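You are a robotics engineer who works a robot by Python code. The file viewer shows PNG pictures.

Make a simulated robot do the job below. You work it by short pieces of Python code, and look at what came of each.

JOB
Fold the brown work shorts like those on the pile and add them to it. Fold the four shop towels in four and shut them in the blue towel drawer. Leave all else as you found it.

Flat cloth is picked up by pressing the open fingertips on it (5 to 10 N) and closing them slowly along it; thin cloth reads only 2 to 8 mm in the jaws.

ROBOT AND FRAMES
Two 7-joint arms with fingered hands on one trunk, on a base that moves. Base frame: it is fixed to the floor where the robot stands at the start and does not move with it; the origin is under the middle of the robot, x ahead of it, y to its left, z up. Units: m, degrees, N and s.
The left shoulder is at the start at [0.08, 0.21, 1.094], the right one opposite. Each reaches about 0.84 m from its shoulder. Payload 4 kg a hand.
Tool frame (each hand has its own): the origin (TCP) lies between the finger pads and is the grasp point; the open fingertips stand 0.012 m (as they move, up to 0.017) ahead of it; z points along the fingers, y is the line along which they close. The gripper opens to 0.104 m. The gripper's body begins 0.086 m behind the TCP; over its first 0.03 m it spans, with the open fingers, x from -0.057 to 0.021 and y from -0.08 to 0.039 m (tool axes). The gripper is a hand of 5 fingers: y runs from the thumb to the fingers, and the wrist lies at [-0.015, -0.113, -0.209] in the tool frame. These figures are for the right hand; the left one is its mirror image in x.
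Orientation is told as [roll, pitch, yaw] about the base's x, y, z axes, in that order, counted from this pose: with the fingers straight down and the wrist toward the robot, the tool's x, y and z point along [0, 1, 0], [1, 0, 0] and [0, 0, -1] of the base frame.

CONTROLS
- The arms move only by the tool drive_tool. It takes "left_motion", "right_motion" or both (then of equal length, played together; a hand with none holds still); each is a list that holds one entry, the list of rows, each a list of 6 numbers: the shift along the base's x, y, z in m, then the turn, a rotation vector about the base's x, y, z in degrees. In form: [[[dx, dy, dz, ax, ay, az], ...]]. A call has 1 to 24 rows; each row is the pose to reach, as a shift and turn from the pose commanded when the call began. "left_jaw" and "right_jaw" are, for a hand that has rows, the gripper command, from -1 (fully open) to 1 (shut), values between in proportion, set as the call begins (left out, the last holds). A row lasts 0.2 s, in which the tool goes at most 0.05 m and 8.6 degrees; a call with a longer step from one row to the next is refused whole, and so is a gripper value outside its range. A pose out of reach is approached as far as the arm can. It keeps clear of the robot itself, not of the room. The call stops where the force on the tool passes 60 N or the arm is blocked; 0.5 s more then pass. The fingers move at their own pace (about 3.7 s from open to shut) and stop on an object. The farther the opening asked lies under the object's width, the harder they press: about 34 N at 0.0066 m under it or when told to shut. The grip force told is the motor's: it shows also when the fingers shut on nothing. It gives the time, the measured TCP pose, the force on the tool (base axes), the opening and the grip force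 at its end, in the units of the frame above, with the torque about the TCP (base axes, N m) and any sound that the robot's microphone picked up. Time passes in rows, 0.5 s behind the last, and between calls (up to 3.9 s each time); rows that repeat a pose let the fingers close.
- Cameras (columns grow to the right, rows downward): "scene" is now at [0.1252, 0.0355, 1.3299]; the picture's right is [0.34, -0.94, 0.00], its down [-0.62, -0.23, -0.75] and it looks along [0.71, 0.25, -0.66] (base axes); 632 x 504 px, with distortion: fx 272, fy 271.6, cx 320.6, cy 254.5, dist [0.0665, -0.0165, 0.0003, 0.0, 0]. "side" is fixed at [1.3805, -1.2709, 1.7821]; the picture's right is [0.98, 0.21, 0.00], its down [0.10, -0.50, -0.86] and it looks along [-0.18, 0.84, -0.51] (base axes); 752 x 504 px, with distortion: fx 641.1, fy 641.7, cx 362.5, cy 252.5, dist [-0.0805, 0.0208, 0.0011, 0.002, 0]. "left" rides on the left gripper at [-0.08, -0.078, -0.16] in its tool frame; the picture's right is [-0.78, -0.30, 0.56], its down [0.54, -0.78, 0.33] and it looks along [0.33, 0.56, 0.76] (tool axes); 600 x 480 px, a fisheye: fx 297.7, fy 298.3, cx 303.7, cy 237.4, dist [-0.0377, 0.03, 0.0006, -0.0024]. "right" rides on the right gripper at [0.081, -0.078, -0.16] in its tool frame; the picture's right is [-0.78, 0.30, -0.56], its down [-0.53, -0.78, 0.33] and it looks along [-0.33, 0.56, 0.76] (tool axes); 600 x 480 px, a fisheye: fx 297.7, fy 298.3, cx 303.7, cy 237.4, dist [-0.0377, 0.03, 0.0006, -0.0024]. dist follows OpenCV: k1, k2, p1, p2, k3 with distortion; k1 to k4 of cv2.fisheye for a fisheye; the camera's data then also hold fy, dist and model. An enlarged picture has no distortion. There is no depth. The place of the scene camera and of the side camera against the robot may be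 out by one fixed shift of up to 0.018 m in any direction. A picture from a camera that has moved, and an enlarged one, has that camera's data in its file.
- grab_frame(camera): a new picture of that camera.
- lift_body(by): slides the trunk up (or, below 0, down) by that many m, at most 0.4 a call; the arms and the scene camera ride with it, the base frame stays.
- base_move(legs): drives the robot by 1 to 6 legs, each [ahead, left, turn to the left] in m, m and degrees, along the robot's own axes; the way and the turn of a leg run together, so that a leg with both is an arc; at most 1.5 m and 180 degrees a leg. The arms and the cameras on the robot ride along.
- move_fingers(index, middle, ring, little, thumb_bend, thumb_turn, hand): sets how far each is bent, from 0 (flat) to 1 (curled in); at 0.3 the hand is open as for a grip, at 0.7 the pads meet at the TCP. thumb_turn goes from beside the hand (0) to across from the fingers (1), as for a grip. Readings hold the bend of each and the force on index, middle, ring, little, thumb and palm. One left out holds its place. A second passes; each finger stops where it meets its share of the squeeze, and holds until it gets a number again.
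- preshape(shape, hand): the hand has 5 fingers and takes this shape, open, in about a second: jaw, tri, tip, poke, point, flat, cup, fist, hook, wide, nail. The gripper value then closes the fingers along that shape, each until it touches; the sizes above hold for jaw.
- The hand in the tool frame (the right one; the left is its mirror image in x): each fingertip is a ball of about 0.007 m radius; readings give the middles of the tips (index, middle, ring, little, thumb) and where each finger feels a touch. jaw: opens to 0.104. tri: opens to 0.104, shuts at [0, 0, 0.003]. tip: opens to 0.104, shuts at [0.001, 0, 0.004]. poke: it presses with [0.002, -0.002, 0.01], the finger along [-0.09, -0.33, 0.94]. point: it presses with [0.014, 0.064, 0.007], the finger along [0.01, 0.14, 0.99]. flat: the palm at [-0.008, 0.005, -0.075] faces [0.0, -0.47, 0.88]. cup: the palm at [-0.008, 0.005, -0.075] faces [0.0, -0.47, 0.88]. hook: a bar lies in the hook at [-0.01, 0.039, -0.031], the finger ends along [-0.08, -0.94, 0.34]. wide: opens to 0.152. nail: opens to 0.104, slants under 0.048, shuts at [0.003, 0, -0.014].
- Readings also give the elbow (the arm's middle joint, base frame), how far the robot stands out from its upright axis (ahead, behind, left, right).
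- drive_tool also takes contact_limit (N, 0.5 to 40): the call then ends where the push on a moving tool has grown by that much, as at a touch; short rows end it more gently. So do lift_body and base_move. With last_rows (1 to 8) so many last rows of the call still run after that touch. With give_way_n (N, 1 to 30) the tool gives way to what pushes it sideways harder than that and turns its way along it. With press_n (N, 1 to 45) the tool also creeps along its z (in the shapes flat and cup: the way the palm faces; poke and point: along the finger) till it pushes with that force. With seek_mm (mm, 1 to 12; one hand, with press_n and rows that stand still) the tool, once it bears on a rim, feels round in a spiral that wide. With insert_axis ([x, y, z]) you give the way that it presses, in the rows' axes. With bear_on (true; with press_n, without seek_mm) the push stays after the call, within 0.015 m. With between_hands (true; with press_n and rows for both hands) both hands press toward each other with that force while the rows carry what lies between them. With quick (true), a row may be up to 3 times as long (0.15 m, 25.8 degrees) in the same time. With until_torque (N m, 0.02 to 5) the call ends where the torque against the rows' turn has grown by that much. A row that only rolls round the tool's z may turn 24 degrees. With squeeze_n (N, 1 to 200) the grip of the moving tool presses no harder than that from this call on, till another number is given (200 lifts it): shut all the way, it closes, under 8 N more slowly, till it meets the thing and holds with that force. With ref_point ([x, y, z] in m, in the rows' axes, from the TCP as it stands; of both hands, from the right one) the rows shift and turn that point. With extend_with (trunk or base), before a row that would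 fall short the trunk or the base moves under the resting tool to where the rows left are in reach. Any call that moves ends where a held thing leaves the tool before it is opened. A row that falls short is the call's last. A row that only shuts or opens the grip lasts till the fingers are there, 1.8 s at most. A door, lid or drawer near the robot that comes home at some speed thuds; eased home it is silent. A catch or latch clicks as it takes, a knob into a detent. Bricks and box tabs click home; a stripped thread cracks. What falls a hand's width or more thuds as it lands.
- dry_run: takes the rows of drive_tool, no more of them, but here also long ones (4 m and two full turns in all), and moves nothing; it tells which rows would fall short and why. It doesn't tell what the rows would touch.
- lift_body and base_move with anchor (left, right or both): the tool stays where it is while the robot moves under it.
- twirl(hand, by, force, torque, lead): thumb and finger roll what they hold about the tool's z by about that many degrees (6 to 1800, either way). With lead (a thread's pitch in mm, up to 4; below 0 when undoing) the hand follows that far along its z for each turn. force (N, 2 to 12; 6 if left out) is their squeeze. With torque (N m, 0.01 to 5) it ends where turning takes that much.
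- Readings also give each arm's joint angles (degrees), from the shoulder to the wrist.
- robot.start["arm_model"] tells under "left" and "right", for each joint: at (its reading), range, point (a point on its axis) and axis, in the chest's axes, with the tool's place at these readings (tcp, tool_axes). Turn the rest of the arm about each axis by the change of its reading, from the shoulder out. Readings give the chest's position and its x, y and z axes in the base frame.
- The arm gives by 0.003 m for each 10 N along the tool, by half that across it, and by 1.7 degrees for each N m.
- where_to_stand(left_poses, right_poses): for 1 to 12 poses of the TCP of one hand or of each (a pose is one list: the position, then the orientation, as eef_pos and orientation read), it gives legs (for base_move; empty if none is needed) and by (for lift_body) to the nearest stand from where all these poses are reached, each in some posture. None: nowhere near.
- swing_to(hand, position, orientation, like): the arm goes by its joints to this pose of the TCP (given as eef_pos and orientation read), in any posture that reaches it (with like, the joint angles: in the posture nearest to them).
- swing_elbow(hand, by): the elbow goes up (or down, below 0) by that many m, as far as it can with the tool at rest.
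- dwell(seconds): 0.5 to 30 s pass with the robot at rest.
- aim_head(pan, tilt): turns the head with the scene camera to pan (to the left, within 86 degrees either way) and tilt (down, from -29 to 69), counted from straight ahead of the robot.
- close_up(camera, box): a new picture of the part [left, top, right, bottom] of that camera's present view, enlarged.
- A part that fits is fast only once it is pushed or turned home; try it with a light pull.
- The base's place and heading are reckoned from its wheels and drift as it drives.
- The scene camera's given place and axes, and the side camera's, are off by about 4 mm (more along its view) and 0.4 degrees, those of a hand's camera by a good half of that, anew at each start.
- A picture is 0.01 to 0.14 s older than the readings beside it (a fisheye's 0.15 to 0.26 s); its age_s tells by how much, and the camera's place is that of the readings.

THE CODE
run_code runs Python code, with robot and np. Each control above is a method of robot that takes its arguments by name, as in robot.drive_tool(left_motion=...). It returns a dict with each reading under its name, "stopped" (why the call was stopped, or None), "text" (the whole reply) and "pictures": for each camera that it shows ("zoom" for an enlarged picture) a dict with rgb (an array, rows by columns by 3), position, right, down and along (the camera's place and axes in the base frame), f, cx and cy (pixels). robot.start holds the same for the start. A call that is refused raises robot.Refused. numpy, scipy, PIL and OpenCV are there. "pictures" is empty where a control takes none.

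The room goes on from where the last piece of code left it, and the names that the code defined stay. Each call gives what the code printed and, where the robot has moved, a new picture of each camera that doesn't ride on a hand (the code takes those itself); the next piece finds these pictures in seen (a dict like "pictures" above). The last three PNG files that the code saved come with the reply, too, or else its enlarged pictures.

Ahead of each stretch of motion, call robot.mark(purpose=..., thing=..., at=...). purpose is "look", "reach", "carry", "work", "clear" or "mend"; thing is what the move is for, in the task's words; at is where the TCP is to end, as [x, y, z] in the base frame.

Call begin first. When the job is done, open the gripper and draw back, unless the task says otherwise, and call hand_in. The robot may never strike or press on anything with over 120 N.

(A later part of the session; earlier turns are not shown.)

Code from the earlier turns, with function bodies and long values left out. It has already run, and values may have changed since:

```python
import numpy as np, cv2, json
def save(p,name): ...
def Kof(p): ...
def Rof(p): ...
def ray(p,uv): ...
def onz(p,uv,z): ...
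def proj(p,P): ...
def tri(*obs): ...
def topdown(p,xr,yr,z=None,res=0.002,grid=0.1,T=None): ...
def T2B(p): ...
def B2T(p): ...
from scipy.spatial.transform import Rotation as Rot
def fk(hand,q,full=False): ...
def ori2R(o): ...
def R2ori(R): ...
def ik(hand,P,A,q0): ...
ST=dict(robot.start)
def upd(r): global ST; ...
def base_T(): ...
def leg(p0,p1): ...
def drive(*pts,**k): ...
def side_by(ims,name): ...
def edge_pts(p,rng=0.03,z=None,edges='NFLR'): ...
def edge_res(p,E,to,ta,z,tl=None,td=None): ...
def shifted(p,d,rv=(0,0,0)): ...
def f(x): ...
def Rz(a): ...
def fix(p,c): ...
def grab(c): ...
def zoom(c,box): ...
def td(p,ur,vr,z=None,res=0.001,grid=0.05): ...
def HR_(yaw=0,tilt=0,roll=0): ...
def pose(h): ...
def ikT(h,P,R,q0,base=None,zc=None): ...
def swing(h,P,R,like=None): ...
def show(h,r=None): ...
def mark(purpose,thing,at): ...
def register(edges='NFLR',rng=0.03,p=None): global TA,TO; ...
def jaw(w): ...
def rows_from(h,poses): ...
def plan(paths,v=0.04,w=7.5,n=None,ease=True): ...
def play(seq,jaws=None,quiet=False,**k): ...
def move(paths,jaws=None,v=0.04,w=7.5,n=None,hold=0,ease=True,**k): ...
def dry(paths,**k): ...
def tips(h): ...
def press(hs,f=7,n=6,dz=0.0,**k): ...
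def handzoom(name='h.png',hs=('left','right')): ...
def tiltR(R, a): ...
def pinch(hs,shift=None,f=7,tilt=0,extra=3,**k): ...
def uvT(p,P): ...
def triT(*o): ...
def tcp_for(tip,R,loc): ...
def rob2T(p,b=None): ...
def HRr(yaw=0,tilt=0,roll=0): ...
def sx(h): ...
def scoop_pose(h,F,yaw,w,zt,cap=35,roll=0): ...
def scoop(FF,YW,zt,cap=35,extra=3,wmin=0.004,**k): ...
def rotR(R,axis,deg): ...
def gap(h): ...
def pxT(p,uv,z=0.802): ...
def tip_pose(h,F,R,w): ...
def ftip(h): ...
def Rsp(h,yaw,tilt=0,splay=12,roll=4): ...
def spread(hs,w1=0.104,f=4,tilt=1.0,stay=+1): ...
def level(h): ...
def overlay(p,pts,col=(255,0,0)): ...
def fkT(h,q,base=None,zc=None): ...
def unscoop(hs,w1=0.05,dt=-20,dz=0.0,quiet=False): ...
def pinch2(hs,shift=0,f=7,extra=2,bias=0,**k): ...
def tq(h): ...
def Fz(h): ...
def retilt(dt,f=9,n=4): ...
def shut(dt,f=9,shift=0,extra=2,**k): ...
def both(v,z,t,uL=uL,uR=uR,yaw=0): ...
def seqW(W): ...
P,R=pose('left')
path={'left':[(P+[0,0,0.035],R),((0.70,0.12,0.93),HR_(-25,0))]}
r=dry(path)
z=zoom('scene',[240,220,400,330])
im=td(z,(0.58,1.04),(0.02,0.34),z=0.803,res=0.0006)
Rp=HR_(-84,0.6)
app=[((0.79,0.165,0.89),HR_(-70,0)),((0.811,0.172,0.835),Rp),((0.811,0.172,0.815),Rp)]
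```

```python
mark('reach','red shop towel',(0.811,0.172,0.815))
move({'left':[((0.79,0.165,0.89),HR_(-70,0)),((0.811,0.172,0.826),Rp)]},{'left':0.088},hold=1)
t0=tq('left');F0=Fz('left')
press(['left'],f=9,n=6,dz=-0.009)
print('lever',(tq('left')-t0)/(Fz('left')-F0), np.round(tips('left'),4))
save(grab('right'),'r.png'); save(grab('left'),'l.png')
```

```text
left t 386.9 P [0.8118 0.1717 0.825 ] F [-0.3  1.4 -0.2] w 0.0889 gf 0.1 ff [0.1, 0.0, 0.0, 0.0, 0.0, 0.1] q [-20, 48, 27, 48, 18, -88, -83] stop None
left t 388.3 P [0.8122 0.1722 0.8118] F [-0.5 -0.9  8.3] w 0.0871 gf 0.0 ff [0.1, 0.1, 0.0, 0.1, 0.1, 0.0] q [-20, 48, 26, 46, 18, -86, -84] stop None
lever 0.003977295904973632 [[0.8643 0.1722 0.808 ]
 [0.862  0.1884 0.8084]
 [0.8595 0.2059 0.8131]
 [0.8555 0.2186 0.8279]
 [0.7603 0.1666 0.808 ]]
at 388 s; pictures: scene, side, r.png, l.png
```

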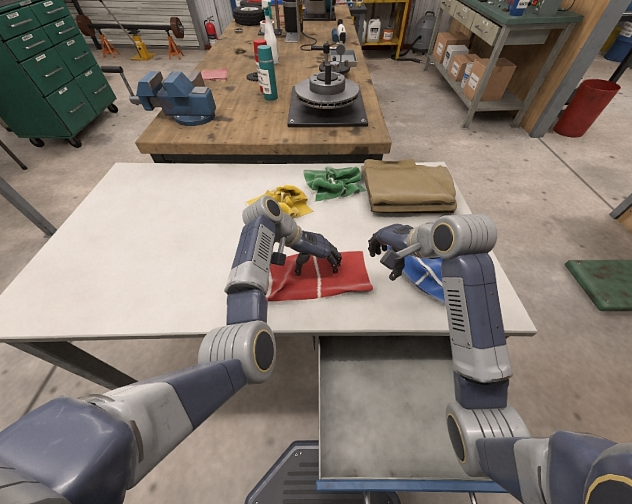

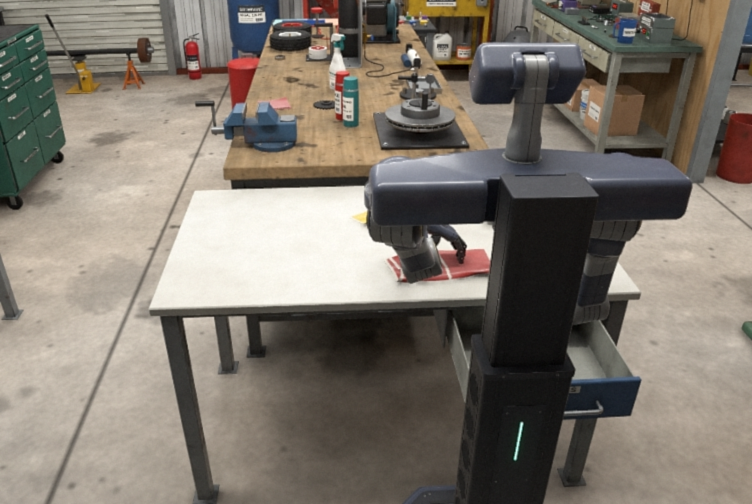

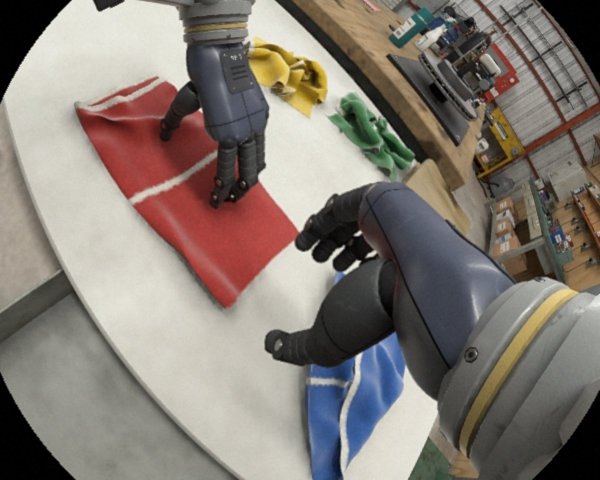

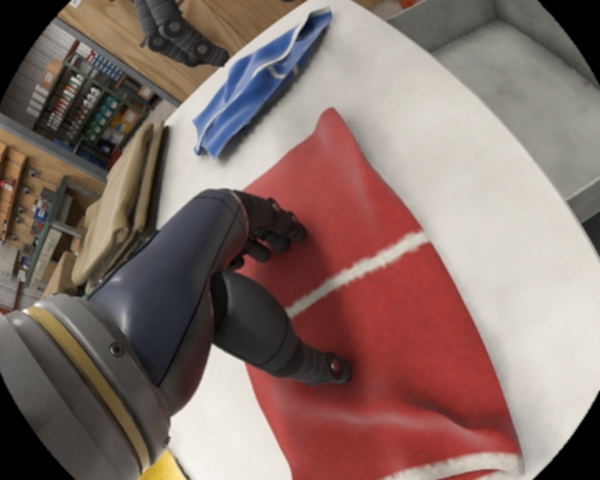

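```python
mark('work','red shop towel',pose('left')[0])
shut({'left':0},f=9,shift=0)
save(grab('right'),'r.png'); save(grab('left'),'l.png')
save(zoom('scene',[240,220,400,330]),'z.png')
```

```text
left t 395.9 P [0.8124 0.1734 0.8128] F [-1.2 -0.9  8.7] w 0.0 gf 34.3 ff [0.0, 0.1, 0.1, 0.0, 0.0, 0.0] q [-20, 48, 26, 46, 18, -86, -84] stop None
{'left': (0.0161, 0.0151)}
at 396 s; pictures: scene, side, r.png, l.png, z.png
```

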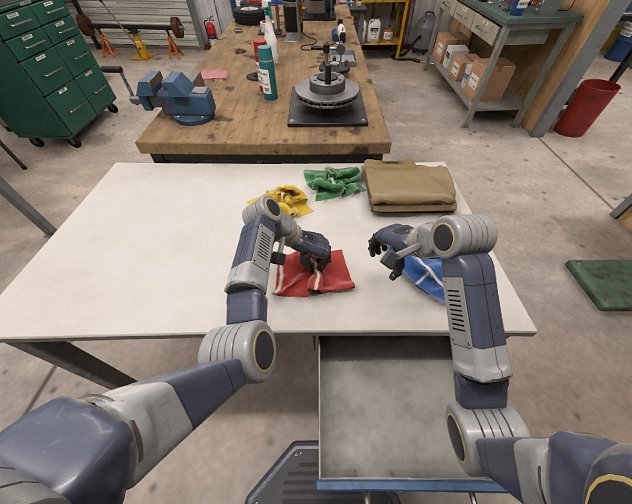

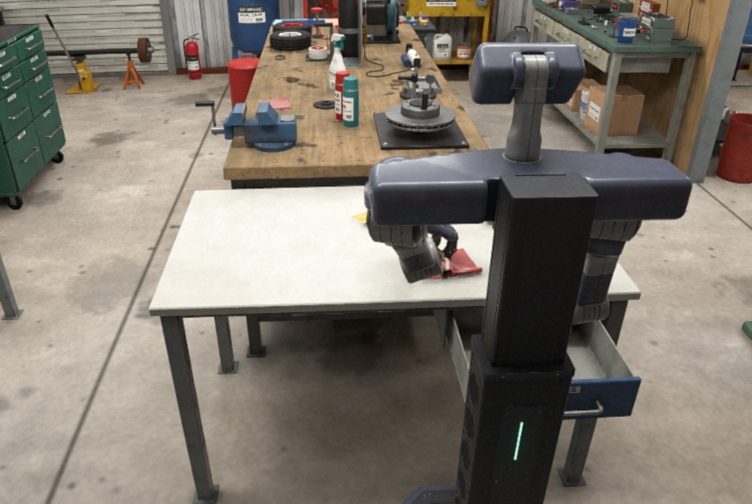

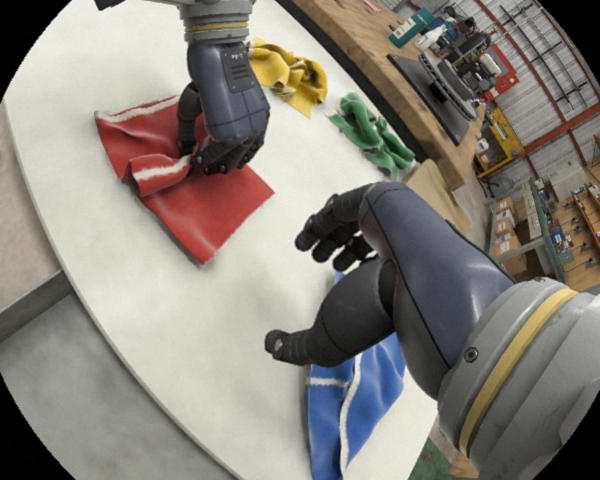

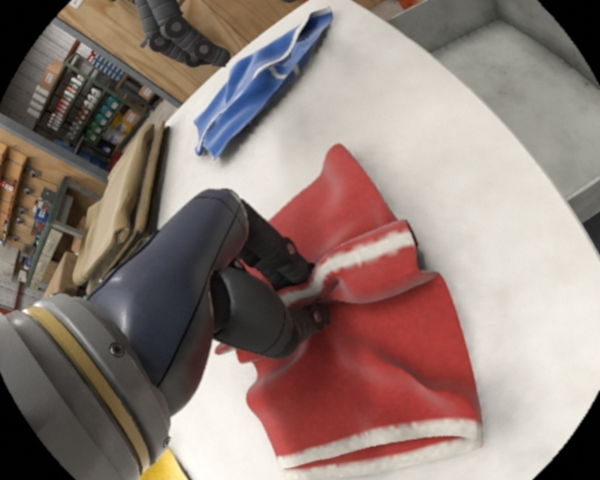

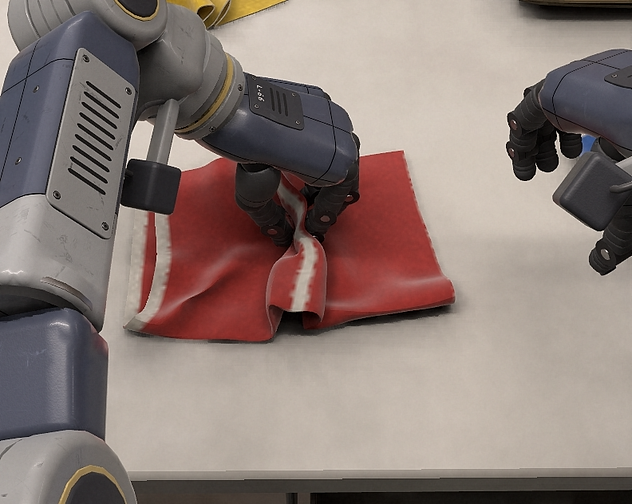

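```python
yaw=-50
y=np.array([-np.sin(np.radians(yaw)),np.cos(np.radians(yaw)),0])
S=np.array([0.83,0.235,0])
mark('work','red shop towel',S+[0,0,0.94])
path={'left':[((0.812,0.175,0.87),HR_(-82,3)),((0.82,0.20,0.93),HR_(-66,22)),(S+[0,0,0.94],HR_(yaw,48))]}
r=dry(path)
if 'every row is in reach' in r['text']:
    move(path,v=0.03)
save(grab('right'),'r.png'); save(grab('left'),'l.png')
save(zoom('scene',[240,190,400,320]),'z.png')
```

```text
every row is in reach
left fingertips at the last pose, as now bent (base frame): [[1.284, 0.393, 0.934], [1.27, 0.403, 0.934], [1.253, 0.408, 0.935], [1.248, 0.427, 0.966], [1.273, 0.387, 0.922]]
left t 398.5 P [0.8291 0.2334 0.9352] F [-0.   1.4 -1.8] w 0.0 gf 34.2 ff [0.0, 0.1, 0.1, 0.0, 0.0, 0.0] q [-34, 36, 52, 69, 55, -64, -84] stop None
at 399 s; pictures: scene, side, r.png, l.png, z.png
```

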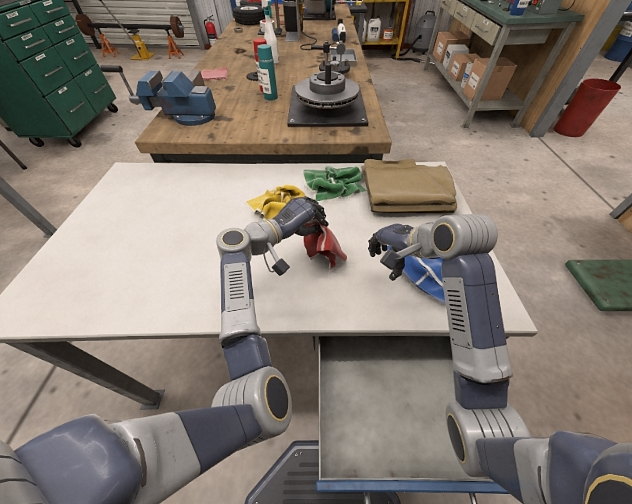

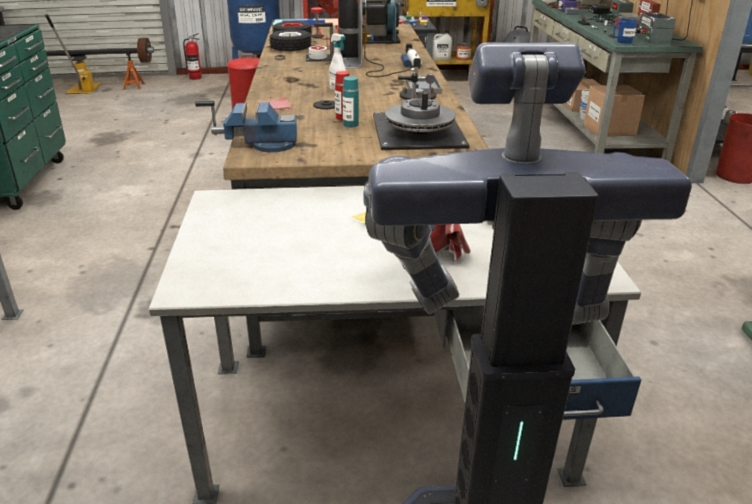

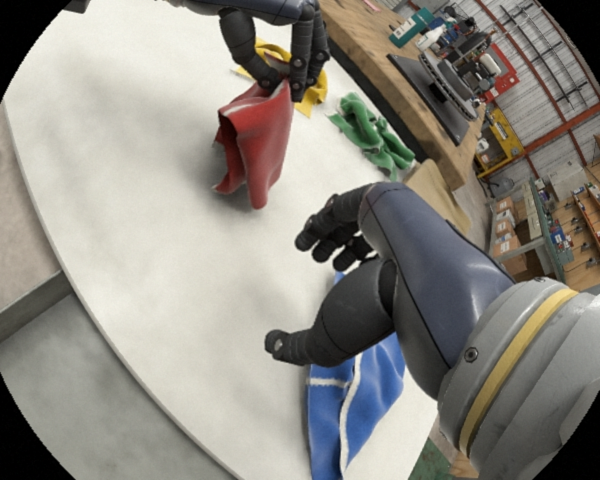

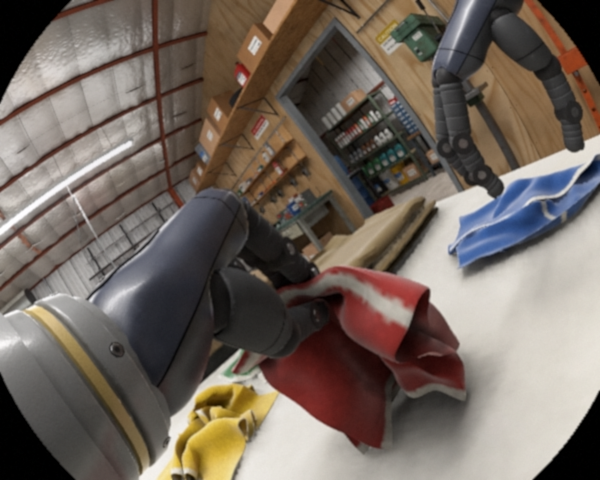

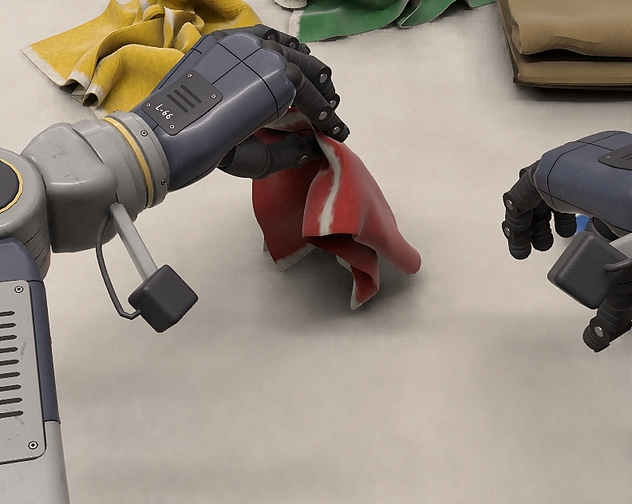

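```python
a=zoom('right',[170,50,350,230]); b=zoom('left',[220,230,500,470]); c=zoom('side',[410,205,490,275]); d=zoom('scene',[290,205,365,280])
side_by([a,b],'a.png'); side_by([c,d],'b.png')
```

```text
at 399 s; pictures: a.png, b.png
```

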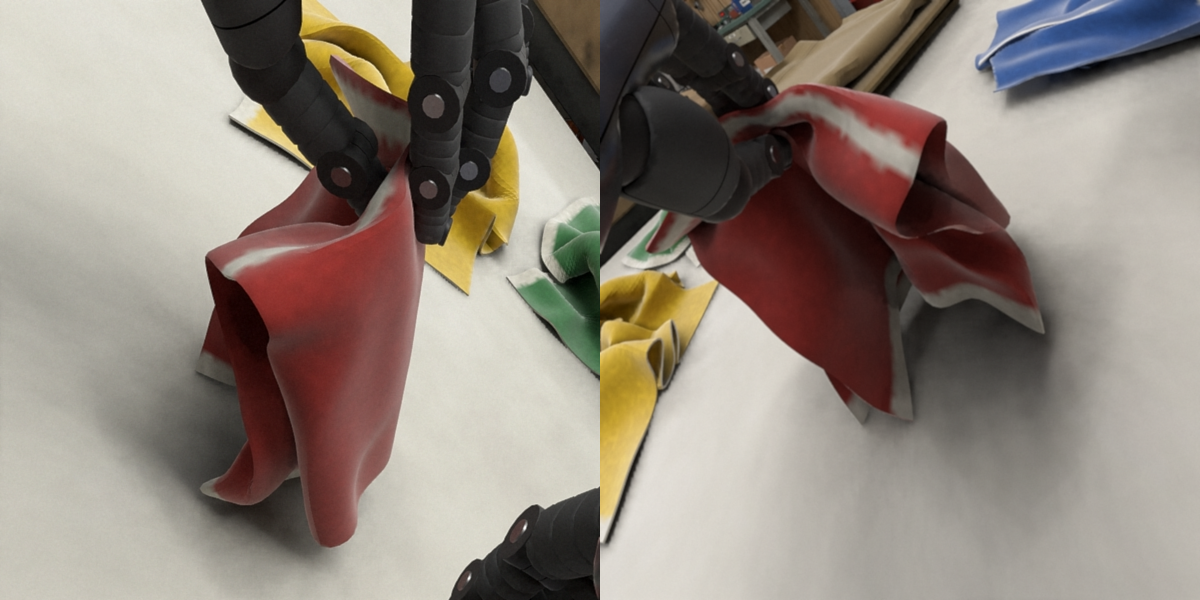

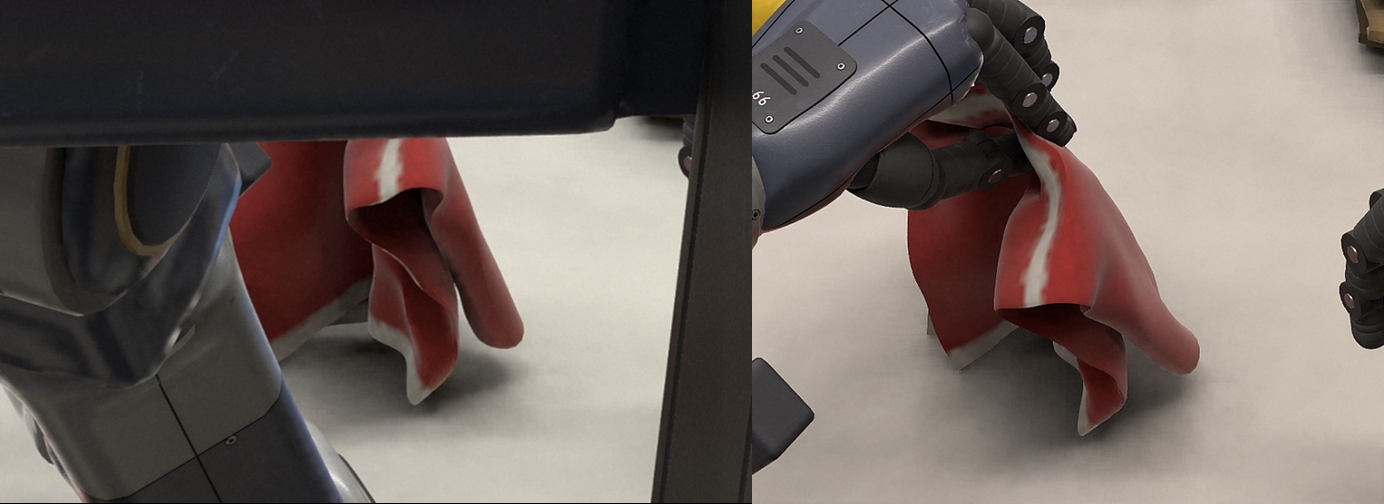

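```python
RL=HR_(-8,46); RR=HR_(-8,8,0)
print(sx('left'),sx('right'))
def rolled(h,yaw,tilt,rho):
    # lean the wrist outward by rho about the closing axis
    R=HR_(yaw,tilt); 
    best=None
    for s in (1,-1):
        Rr=R@Rot.from_euler('y',s*rho,degrees=True).as_matrix()
        out=np.array([np.cos(np.radians(yaw)),np.sin(np.radians(yaw)),0])*(1 if h=='right' else -1)
        sc=(-Rr[:,2])@out*np.sign(rho if rho else 1)
        if best is None or sc>best[0]: best=(sc,Rr)
    return best[1]
RR=rolled('right',-8,8,25)
print(np.round(RR,2))
path={'left':[((0.80,0.29,0.955),HR_(-28,47)),((0.775,0.32,0.955),RL)],'right':[((0.97,0.20,0.96),HR_(10,5)),((0.93,0.285,0.985),RR)]}
r=dry(path)
if 'every row is in reach' in r['text']:
    mark('reach','red shop towel',(0.93,0.285,0.985))
    move(path,{'right':0.055},v=0.03)
save(grab('right'),'r.png'); save(grab('left'),'l.png')
save(zoom('scene',[250,150,410,280]),'z.png')
```

```text
1 -1
[[-0.91  0.14 -0.4 ]
 [ 0.07  0.98  0.18]
 [ 0.42  0.14 -0.9 ]]
every row is in reach
left fingertips at the last pose, as now bent (base frame): [[1.206, 0.465, 0.953], [1.189, 0.465, 0.953], [1.172, 0.457, 0.955], [1.156, 0.467, 0.986], [1.2, 0.452, 0.944]]
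right fingertips at the last pose, as now bent (base frame): [[1.345, 0.507, 0.989], [1.36, 0.51, 0.982], [1.377, 0.513, 0.979], [1.396, 0.517, 0.984], [1.362, 0.435, 0.977]]
left t 401.0 P [0.7752 0.3201 0.9548] F [ 0.4  1.6 -0.6] w 0.0 gf 34.2 ff [0.1, 0.0, 0.0, 0.0, 0.0, 0.1] q [-50, 45, 66, 69, 23, -18, -64] stop None
right t 401.0 P [0.9295 0.2853 0.9846] F [-1.4 -0.4 -0.4] w 0.0541 gf 0.1 ff [0.0, 0.1, 0.0, 0.1, 0.1, 0.1] q [1, 46, -8, 73, 16, -68, 22] stop None
at 402 s; pictures: scene, side, r.png, l.png, z.png
```

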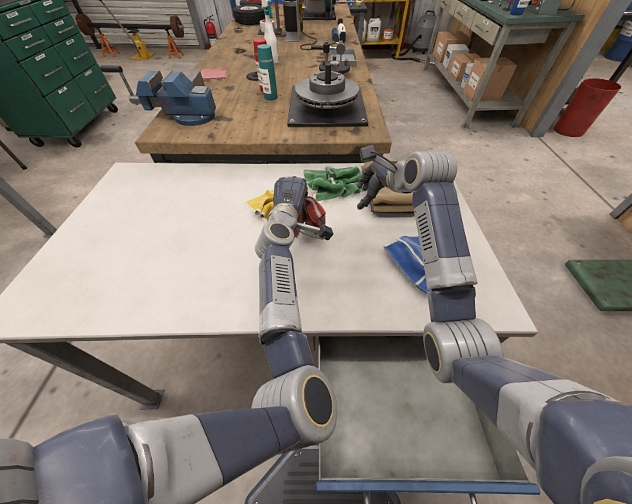

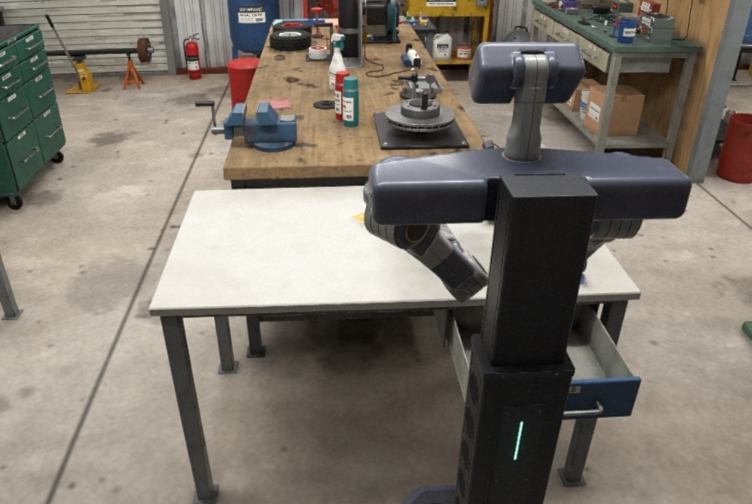

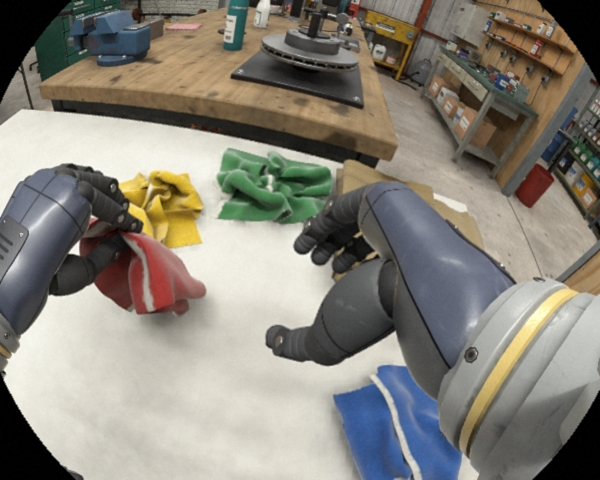

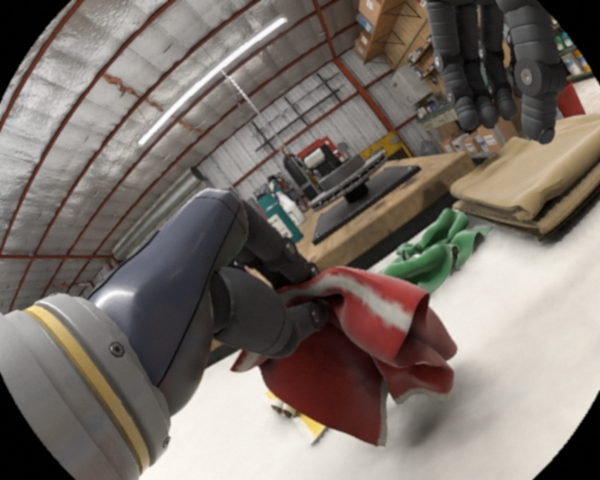

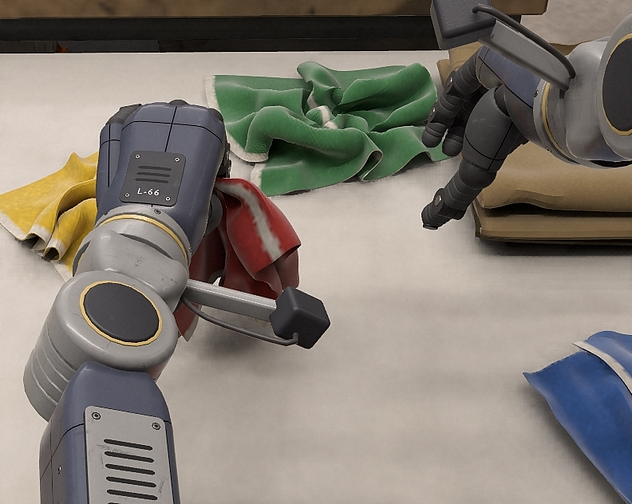

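```python
a=zoom('right',[70,190,230,350]); b=zoom('left',[260,230,480,450]); d=zoom('scene',[290,180,345,235])
save(a,'a.png'); save(b,'b.png'); save(d,'d.png')
```

```text
at 402 s; pictures: a.png, b.png, d.png
```

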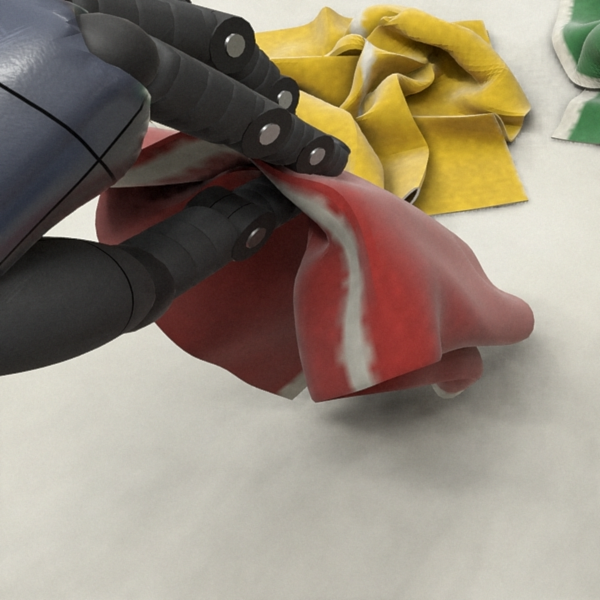

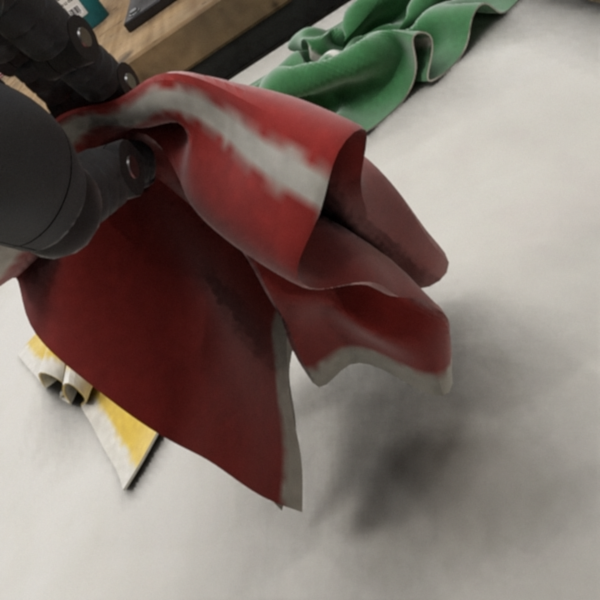

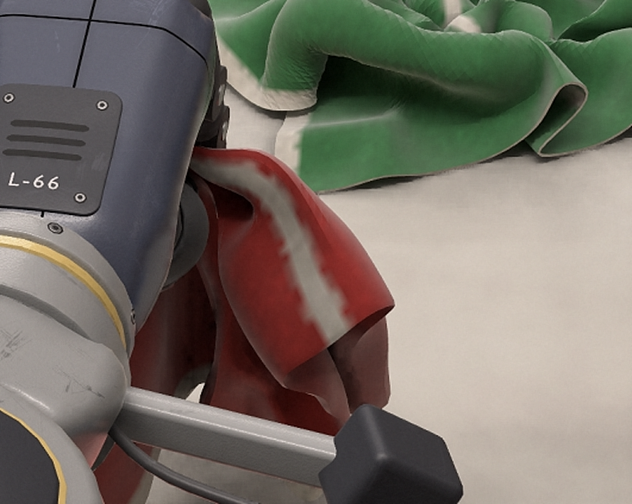

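```python
for nm,o in dict(stripe_end=[(a,(363,388)),(b,(324,195)),(d,(337,340))],far_side=[(a,(441,358)),(b,(362,130)),(d,(394,305))],near_side=[(a,(314,402)),(b,(298,277)),(d,(277,376))],
   stripe_bend=[(a,(340,228)),(b,(185,100)),(d,(262,183))],top_corner=[(a,(532,325)),(b,(442,272))],low_corner=[(a,(450,395)),(b,(448,390))],low_far=[(a,(293,399)),(b,(300,510))]).items():
    x,e=triT(*o);print(nm,np.round(x,4),e)
print(np.round(tips('left'),3))
```

```text
stripe_end [0.822  0.2646 0.9308] [0.0004 0.0019 0.0022]
far_side [0.8387 0.2786 0.9315] [0.0007 0.0019 0.0024]
near_side [0.8052 0.2622 0.9179] [0.0008 0.0021 0.0027]
stripe_bend [0.8016 0.3019 0.9562] [0.0022 0.0019 0.0039]
top_corner [0.834  0.3533 0.8152] [0. 0.]
low_corner [0.8114 0.3119 0.8117] [0.0004 0.0004]
low_far [0.749  0.2956 0.8124] [0.0008 0.0008]
[[0.782 0.323 0.953]
 [0.766 0.328 0.953]
 [0.748 0.326 0.955]
 [0.736 0.339 0.986]
 [0.774 0.313 0.945]]
at 402 s; pictures: none, as the robot has not moved
```

```python
def Ryz(y,z):
    z=np.array(z,float);z/=np.linalg.norm(z);y=np.array(y,float);y-=z*(y@z);y/=np.linalg.norm(y)
    return np.c_[np.cross(y,z),y,z]
RL=HR_(-25,35); RR=Ryz((0.707,0.707,0),(-0.68,0.68,-0.26))
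path={'left':[((0.775,0.29,1.01),HR_(-16,41)),((0.775,0.25,1.055),RL)],'right':[((0.935,0.23,0.965),rolled('right',-25,4,50)),((0.905,0.17,0.945),RR)]}
r=dry(path)
if 'every row is in reach' in r['text']:
    mark('mend','red shop towel',(0.905,0.17,0.945))
    move(path,{'right':0.075},v=0.03)
save(grab('right'),'r.png'); save(grab('left'),'l.png')
save(zoom('scene',[250,150,410,280]),'z.png')
```

```text
every row is in reach
left fingertips at the last pose, as now bent (base frame): [[1.227, 0.396, 1.053], [1.21, 0.4, 1.052], [1.192, 0.398, 1.055], [1.181, 0.418, 1.083], [1.218, 0.384, 1.046]]
right fingertips at the last pose, as now bent (base frame): [[1.379, 0.387, 0.95], [1.383, 0.385, 0.934], [1.391, 0.382, 0.919], [1.406, 0.376, 0.907], [1.349, 0.325, 0.945]]
left t 403.9 P [0.7748 0.2499 1.055 ] F [-0.6  1.3 -1.2] w 0.0 gf 34.1 ff [0.1, 0.1, 0.0, 0.0, 0.1, 0.0] q [-50, 58, 66, 92, 2, -65, -56] stop None
right t 403.9 P [0.9052 0.1695 0.9456] F [-1.1 -2.7 -2. ] w 0.0754 gf 0.0 ff [0.0, 0.0, 0.0, 0.0, 0.1, 0.0] q [-16, 0, 2, 100, -16, -23, 97] stop None
at 404 s; pictures: scene, side, r.png, l.png, z.png
```

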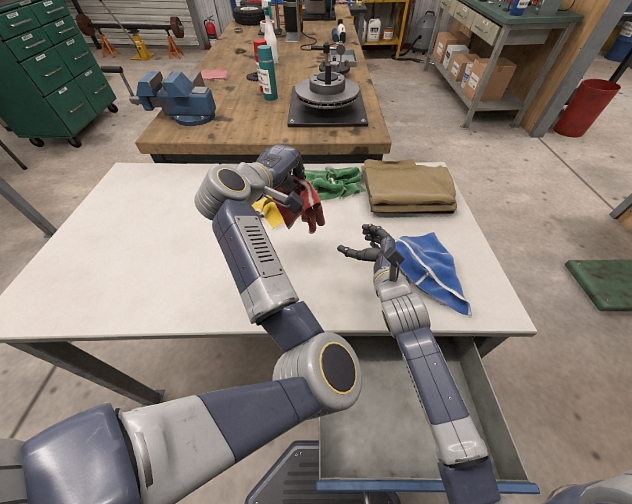

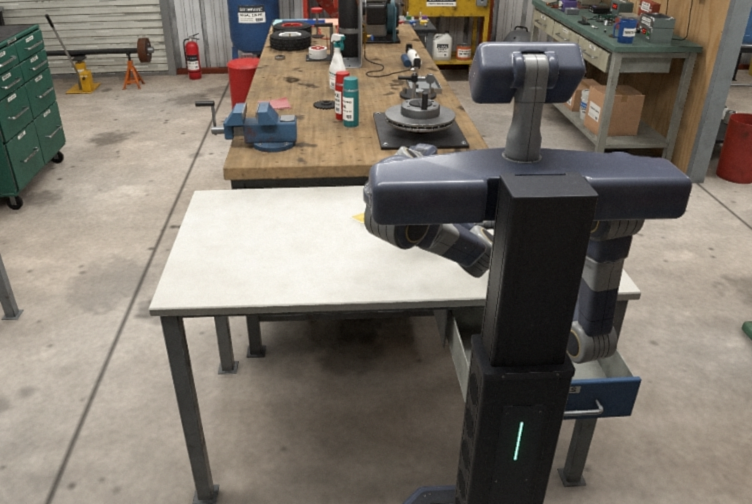

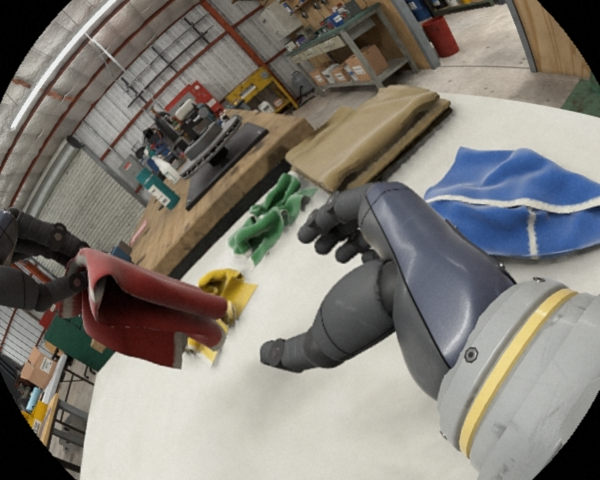

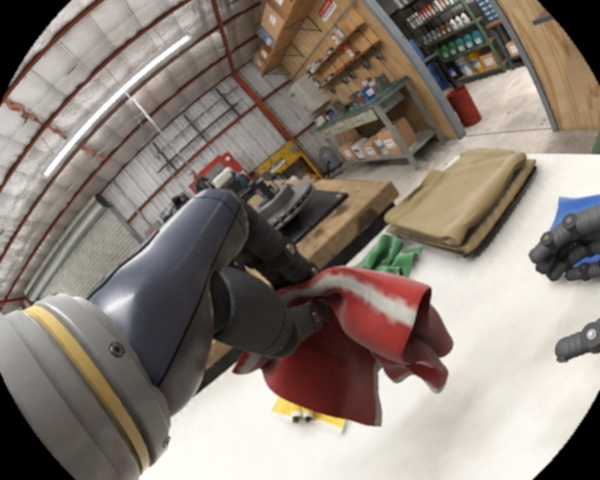

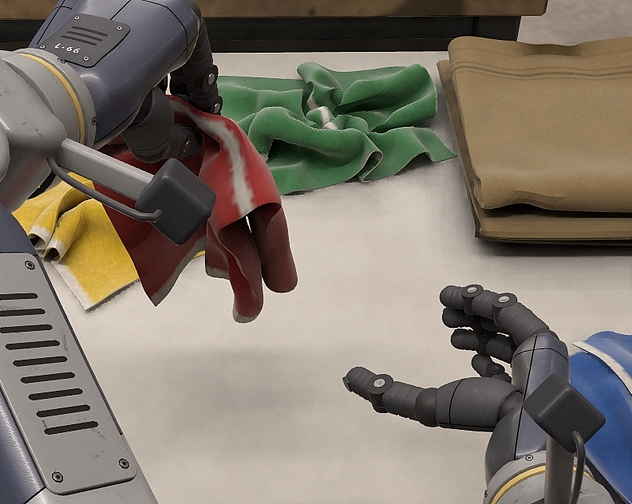

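```python
a=zoom('right',[60,210,260,410]); b=zoom('left',[290,250,480,440]); d=zoom('scene',[280,185,340,245])
save(a,'a.png');save(b,'b.png');save(d,'d.png')
print([k for k in ST.keys()])
print(B2T(np.array(ST['right_elbow'])),B2T(np.array(ST['left_elbow'])))
for h in ('left','right'): print([j['range'] for j in robot.start['arm_model'][h]['joints']] if 'joints' in robot.start['arm_model'][h] else robot.start['arm_model'][h])
```

```text
['stopped', 'text', 't', 'left_eef_pos', 'left_orientation', 'left_contact_force', 'left_torque', 'left_gripper_width', 'left_gripper_force', 'left_shape', 'left_bend', 'left_finger forces', 'left_fingertips', 'left_joint angles', 'left_elbow', 'right_eef_pos', 'right_orientation', 'right_contact_force', 'right_torque', 'right_gripper_width', 'right_gripper_force', 'right_shape', 'right_bend', 'right_finger forces', 'right_fingertips', 'right_joint angles', 'right_elbow', 'trunk travel left (down, up)', 'robot x, y, heading', 'stands out', 'chest position', 'chest axes', 'head pan, tilt', 'pictures', 'arm_model', 'cut short', 'taken', "left joints allow a turn about the tool's z of", "right joints allow a turn about the tool's z of", 'left_mean force', 'right_mean force', 'right_touch', 'left_touch']
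[ 1.0365 -0.343   0.914 ] [ 0.8148 -0.1752  1.046 ]
{'at': [-85.65, -57.61, 134.85, 124.82, 72.98, -106.11, 7.67], 'range': [[-107.0, 107.0], [-66.0, 124.0], [-147.0, 147.0], [2.0, 147.0], [-164.0, 164.0], [-115.0, 115.0], [-172.0, 172.0]], 'point': [[0.0778, 0.2081, 0.0706], [0.078, 0.2082, 0.0006], [0.0723, 0.2841, -0.0475], [0.0455, 0.4525, -0.1717], [0.0956, 0.4214, -0.0934], [0.2164, 0.3951, 0.0689], [0.2586, 0.3952, 0.0131]], 'axis': [[-0.0018, -0.0016, 1.0], [-0.9971, -0.0759, -0.002], [0.0631, -0.8428, 0.5345], [0.7331, -0.3242, -0.5978], [-0.5919, 0.1287, -0.7957], [-0.1056, -0.991, -0.0817], [-0.6034, -0.0015, 0.7974]], 'slides': [False, False, False, False, False, False, False], 'tcp': [0.3303, 0.3805, -0.1401], 'tool_axes': [[-0.0009, 1.0, 0.0012], [1.0, 0.0009, 0.002], [0.002, 0.0012, -1.0]]}
{'at': [-52.51, 54.37, 33.64, 93.82, -40.23, -98.56, 0.21], 'range': [[-107.0, 107.0], [-66.0, 124.0], [-147.0, 147.0], [2.0, 147.0], [-164.0, 164.0], [-115.0, 115.0], [-172.0, 172.0]], 'point': [[0.0779, -0.2119, 0.0699], [0.078, -0.2118, -0.0001], [0.1226, -0.1537, -0.0524], [0.212, -0.019, -0.1878], [0.2683, -0.0316, -0.1085], [0.4108, -0.0309, 0.0375], [0.453, -0.0307, -0.0184]], 'axis': [[0.0018, 0.0016, -1.0], [0.7935, -0.6086, 0.0005], [0.4958, 0.6459, -0.5805], [0.4651, -0.762, -0.4506], [0.6988, 0.0035, 0.7153], [0.004, -1.0, 0.0009], [0.6034, 0.0017, -0.7975]], 'slides': [False, False, False, False, False, False, False], 'tcp': [0.5247, -0.0155, -0.1715], 'tool_axes': [[-0.0011, 1.0, 0.0013], [1.0, 0.0011, 0.0019], [0.0019, 0.0013, -1.0]]}
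at 404 s; pictures: a.png, b.png, d.png
```

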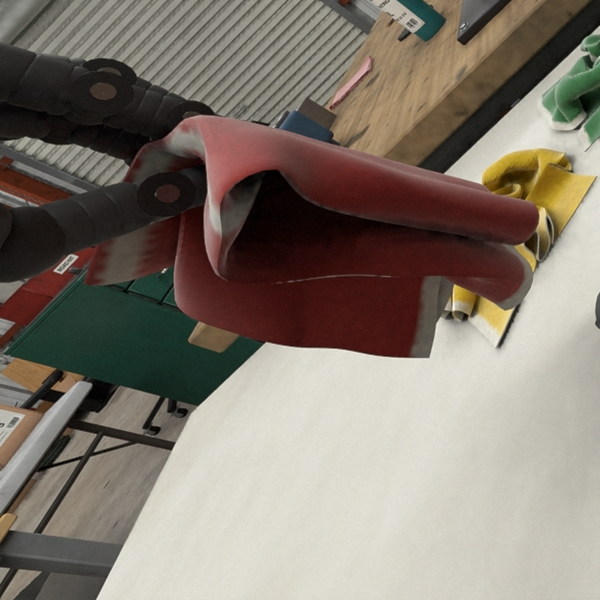

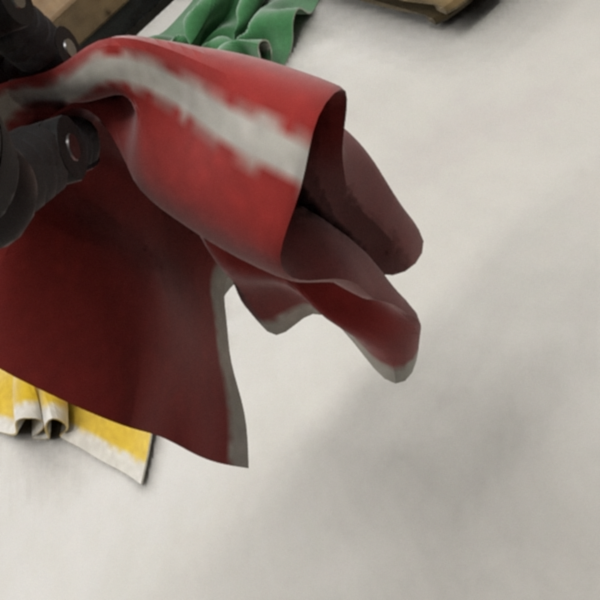

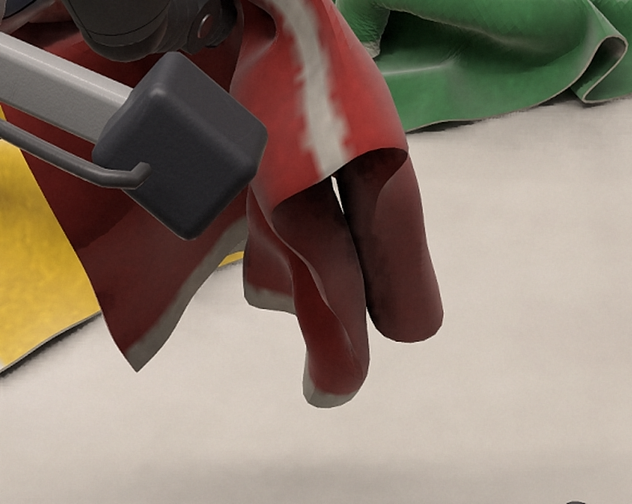

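```python
pts={}
for nm,o in dict(top=[(a,(531,222)),(b,(412,262)),(d,(412,335))],low=[(a,(521,290)),(b,(402,373)),(d,(335,400))],low_far=[(a,(430,357)),(b,(247,467)),(d,(137,372))],
   mid_hem=[(b,(278,333)),(d,(248,304))],stripe_end=[(a,(228,215)),(b,(305,170)),(d,(333,174))]).items():
    x,e=triT(*o);pts[nm]=x;print(nm,np.round(x,4),e)
print(np.round(tips('right'),3))
```

```text
top [0.827  0.2351 0.9314] [0.0047 0.0059 0.0015]
low [0.8004 0.2238 0.914 ] [0.0034 0.0062 0.0029]
low_far [0.7395 0.2317 0.9189] [0.0009 0.0027 0.0022]
mid_hem [0.7765 0.2252 0.956 ] [0.0012 0.0012]
stripe_end [0.8058 0.1825 1.0405] [0.0023 0.0039 0.0016]
[[0.932 0.205 0.95 ]
 [0.935 0.201 0.933]
 [0.942 0.196 0.919]
 [0.956 0.185 0.909]
 [0.871 0.139 0.945]]
at 404 s; pictures: none, as the robot has not moved
```

```python
RR=Ryz((0.75,0.66,0),(-0.65,0.74,-0.17))
G=np.array([0.811,0.234,0.947])
path={'right':[(G-RR[:,2]*0.05,RR),(G,RR)]}
r=dry(path)
if 'every row is in reach' in r['text']:
    mark('reach','red shop towel',G)
    move(path,{'right':0.066},v=0.025)
a=zoom('right',[170,180,400,410]); b=zoom('left',[290,250,510,470]); d=zoom('scene',[280,185,350,255])
save(a,'a.png');save(b,'b.png');save(d,'d.png')
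```

```text
every row is in reach
right fingertips at the last pose, as now bent (base frame): [[1.278, 0.428, 0.952], [1.28, 0.427, 0.935], [1.287, 0.424, 0.919], [1.301, 0.417, 0.908], [1.232, 0.351, 0.946]]
right t 406.0 P [0.8105 0.2342 0.9469] F [-2.  -1.3 -0.8] w 0.0663 gf 0.2 ff [0.1, 0.0, 0.1, 0.0, 0.0, 0.1] q [-27, 17, -1, 78, -61, -27, 146] stop None
at 406 s; pictures: scene, side, a.png, b.png, d.png
```

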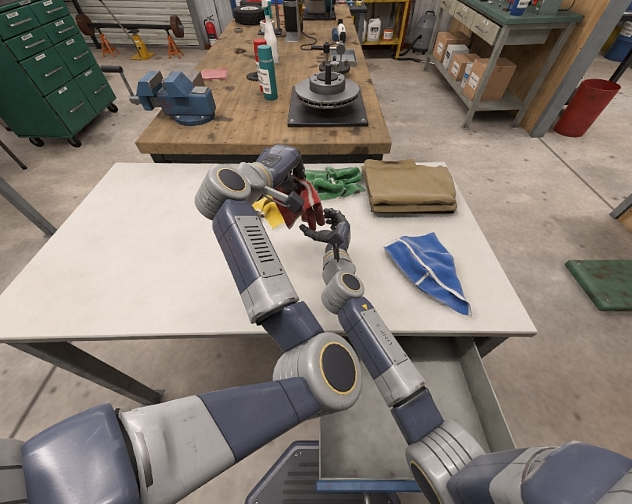

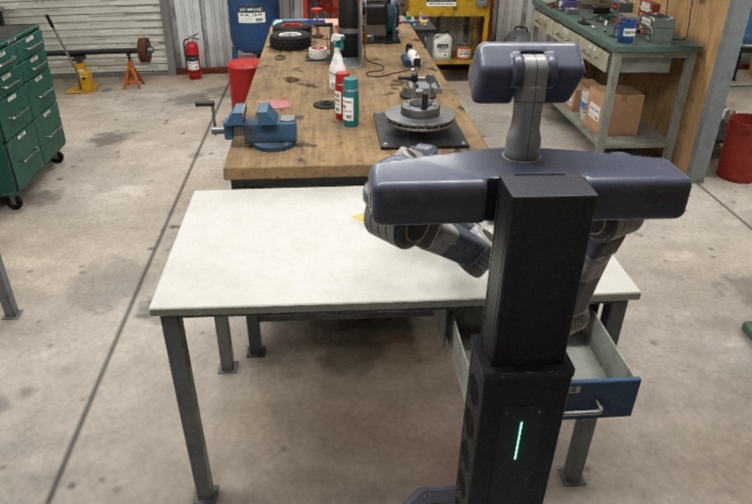

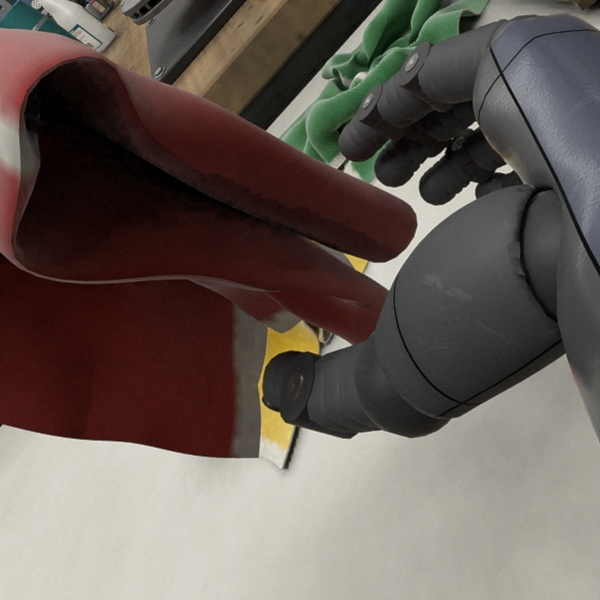

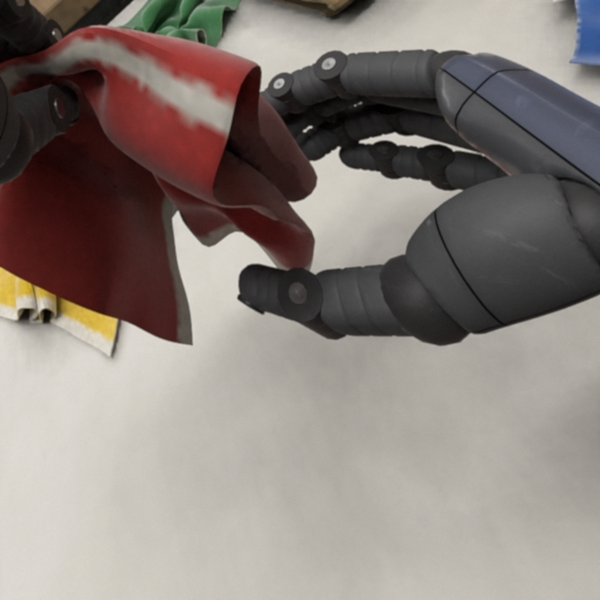

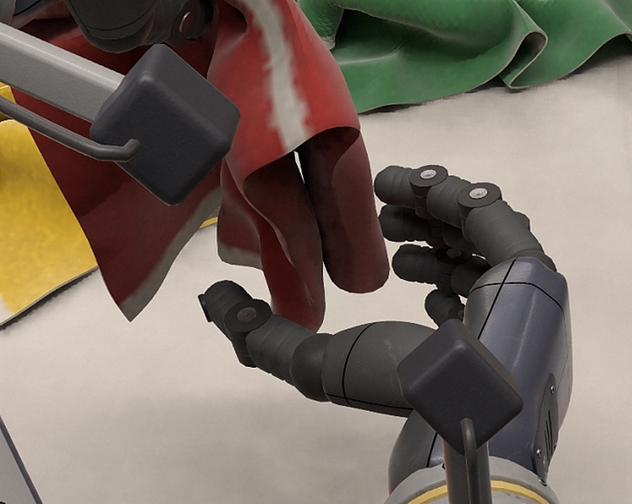

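```python
mark('work','red shop towel',G)
P,R=pose('right')
play({'right':[(P,R)]*2},{'right':0})
print(gap('right'),ST['right_gripper_force'])
a=zoom('right',[170,180,400,410]); b=zoom('left',[290,250,510,470]); d=zoom('scene',[280,185,350,255])
save(a,'a.png');save(b,'b.png');save(d,'d.png')
```

```text
right t 409.2 P [0.8109 0.2339 0.9468] F [-1.8 -1.4 -0.5] w 0.0 gf 34.4 ff [0.0, 0.0, 0.0, 0.1, 0.0, 0.0] q [-27, 17, -1, 78, -61, -27, 146] stop None
(0.015, 0.0138) 34.4
at 409 s; pictures: scene, side, a.png, b.png, d.png
```

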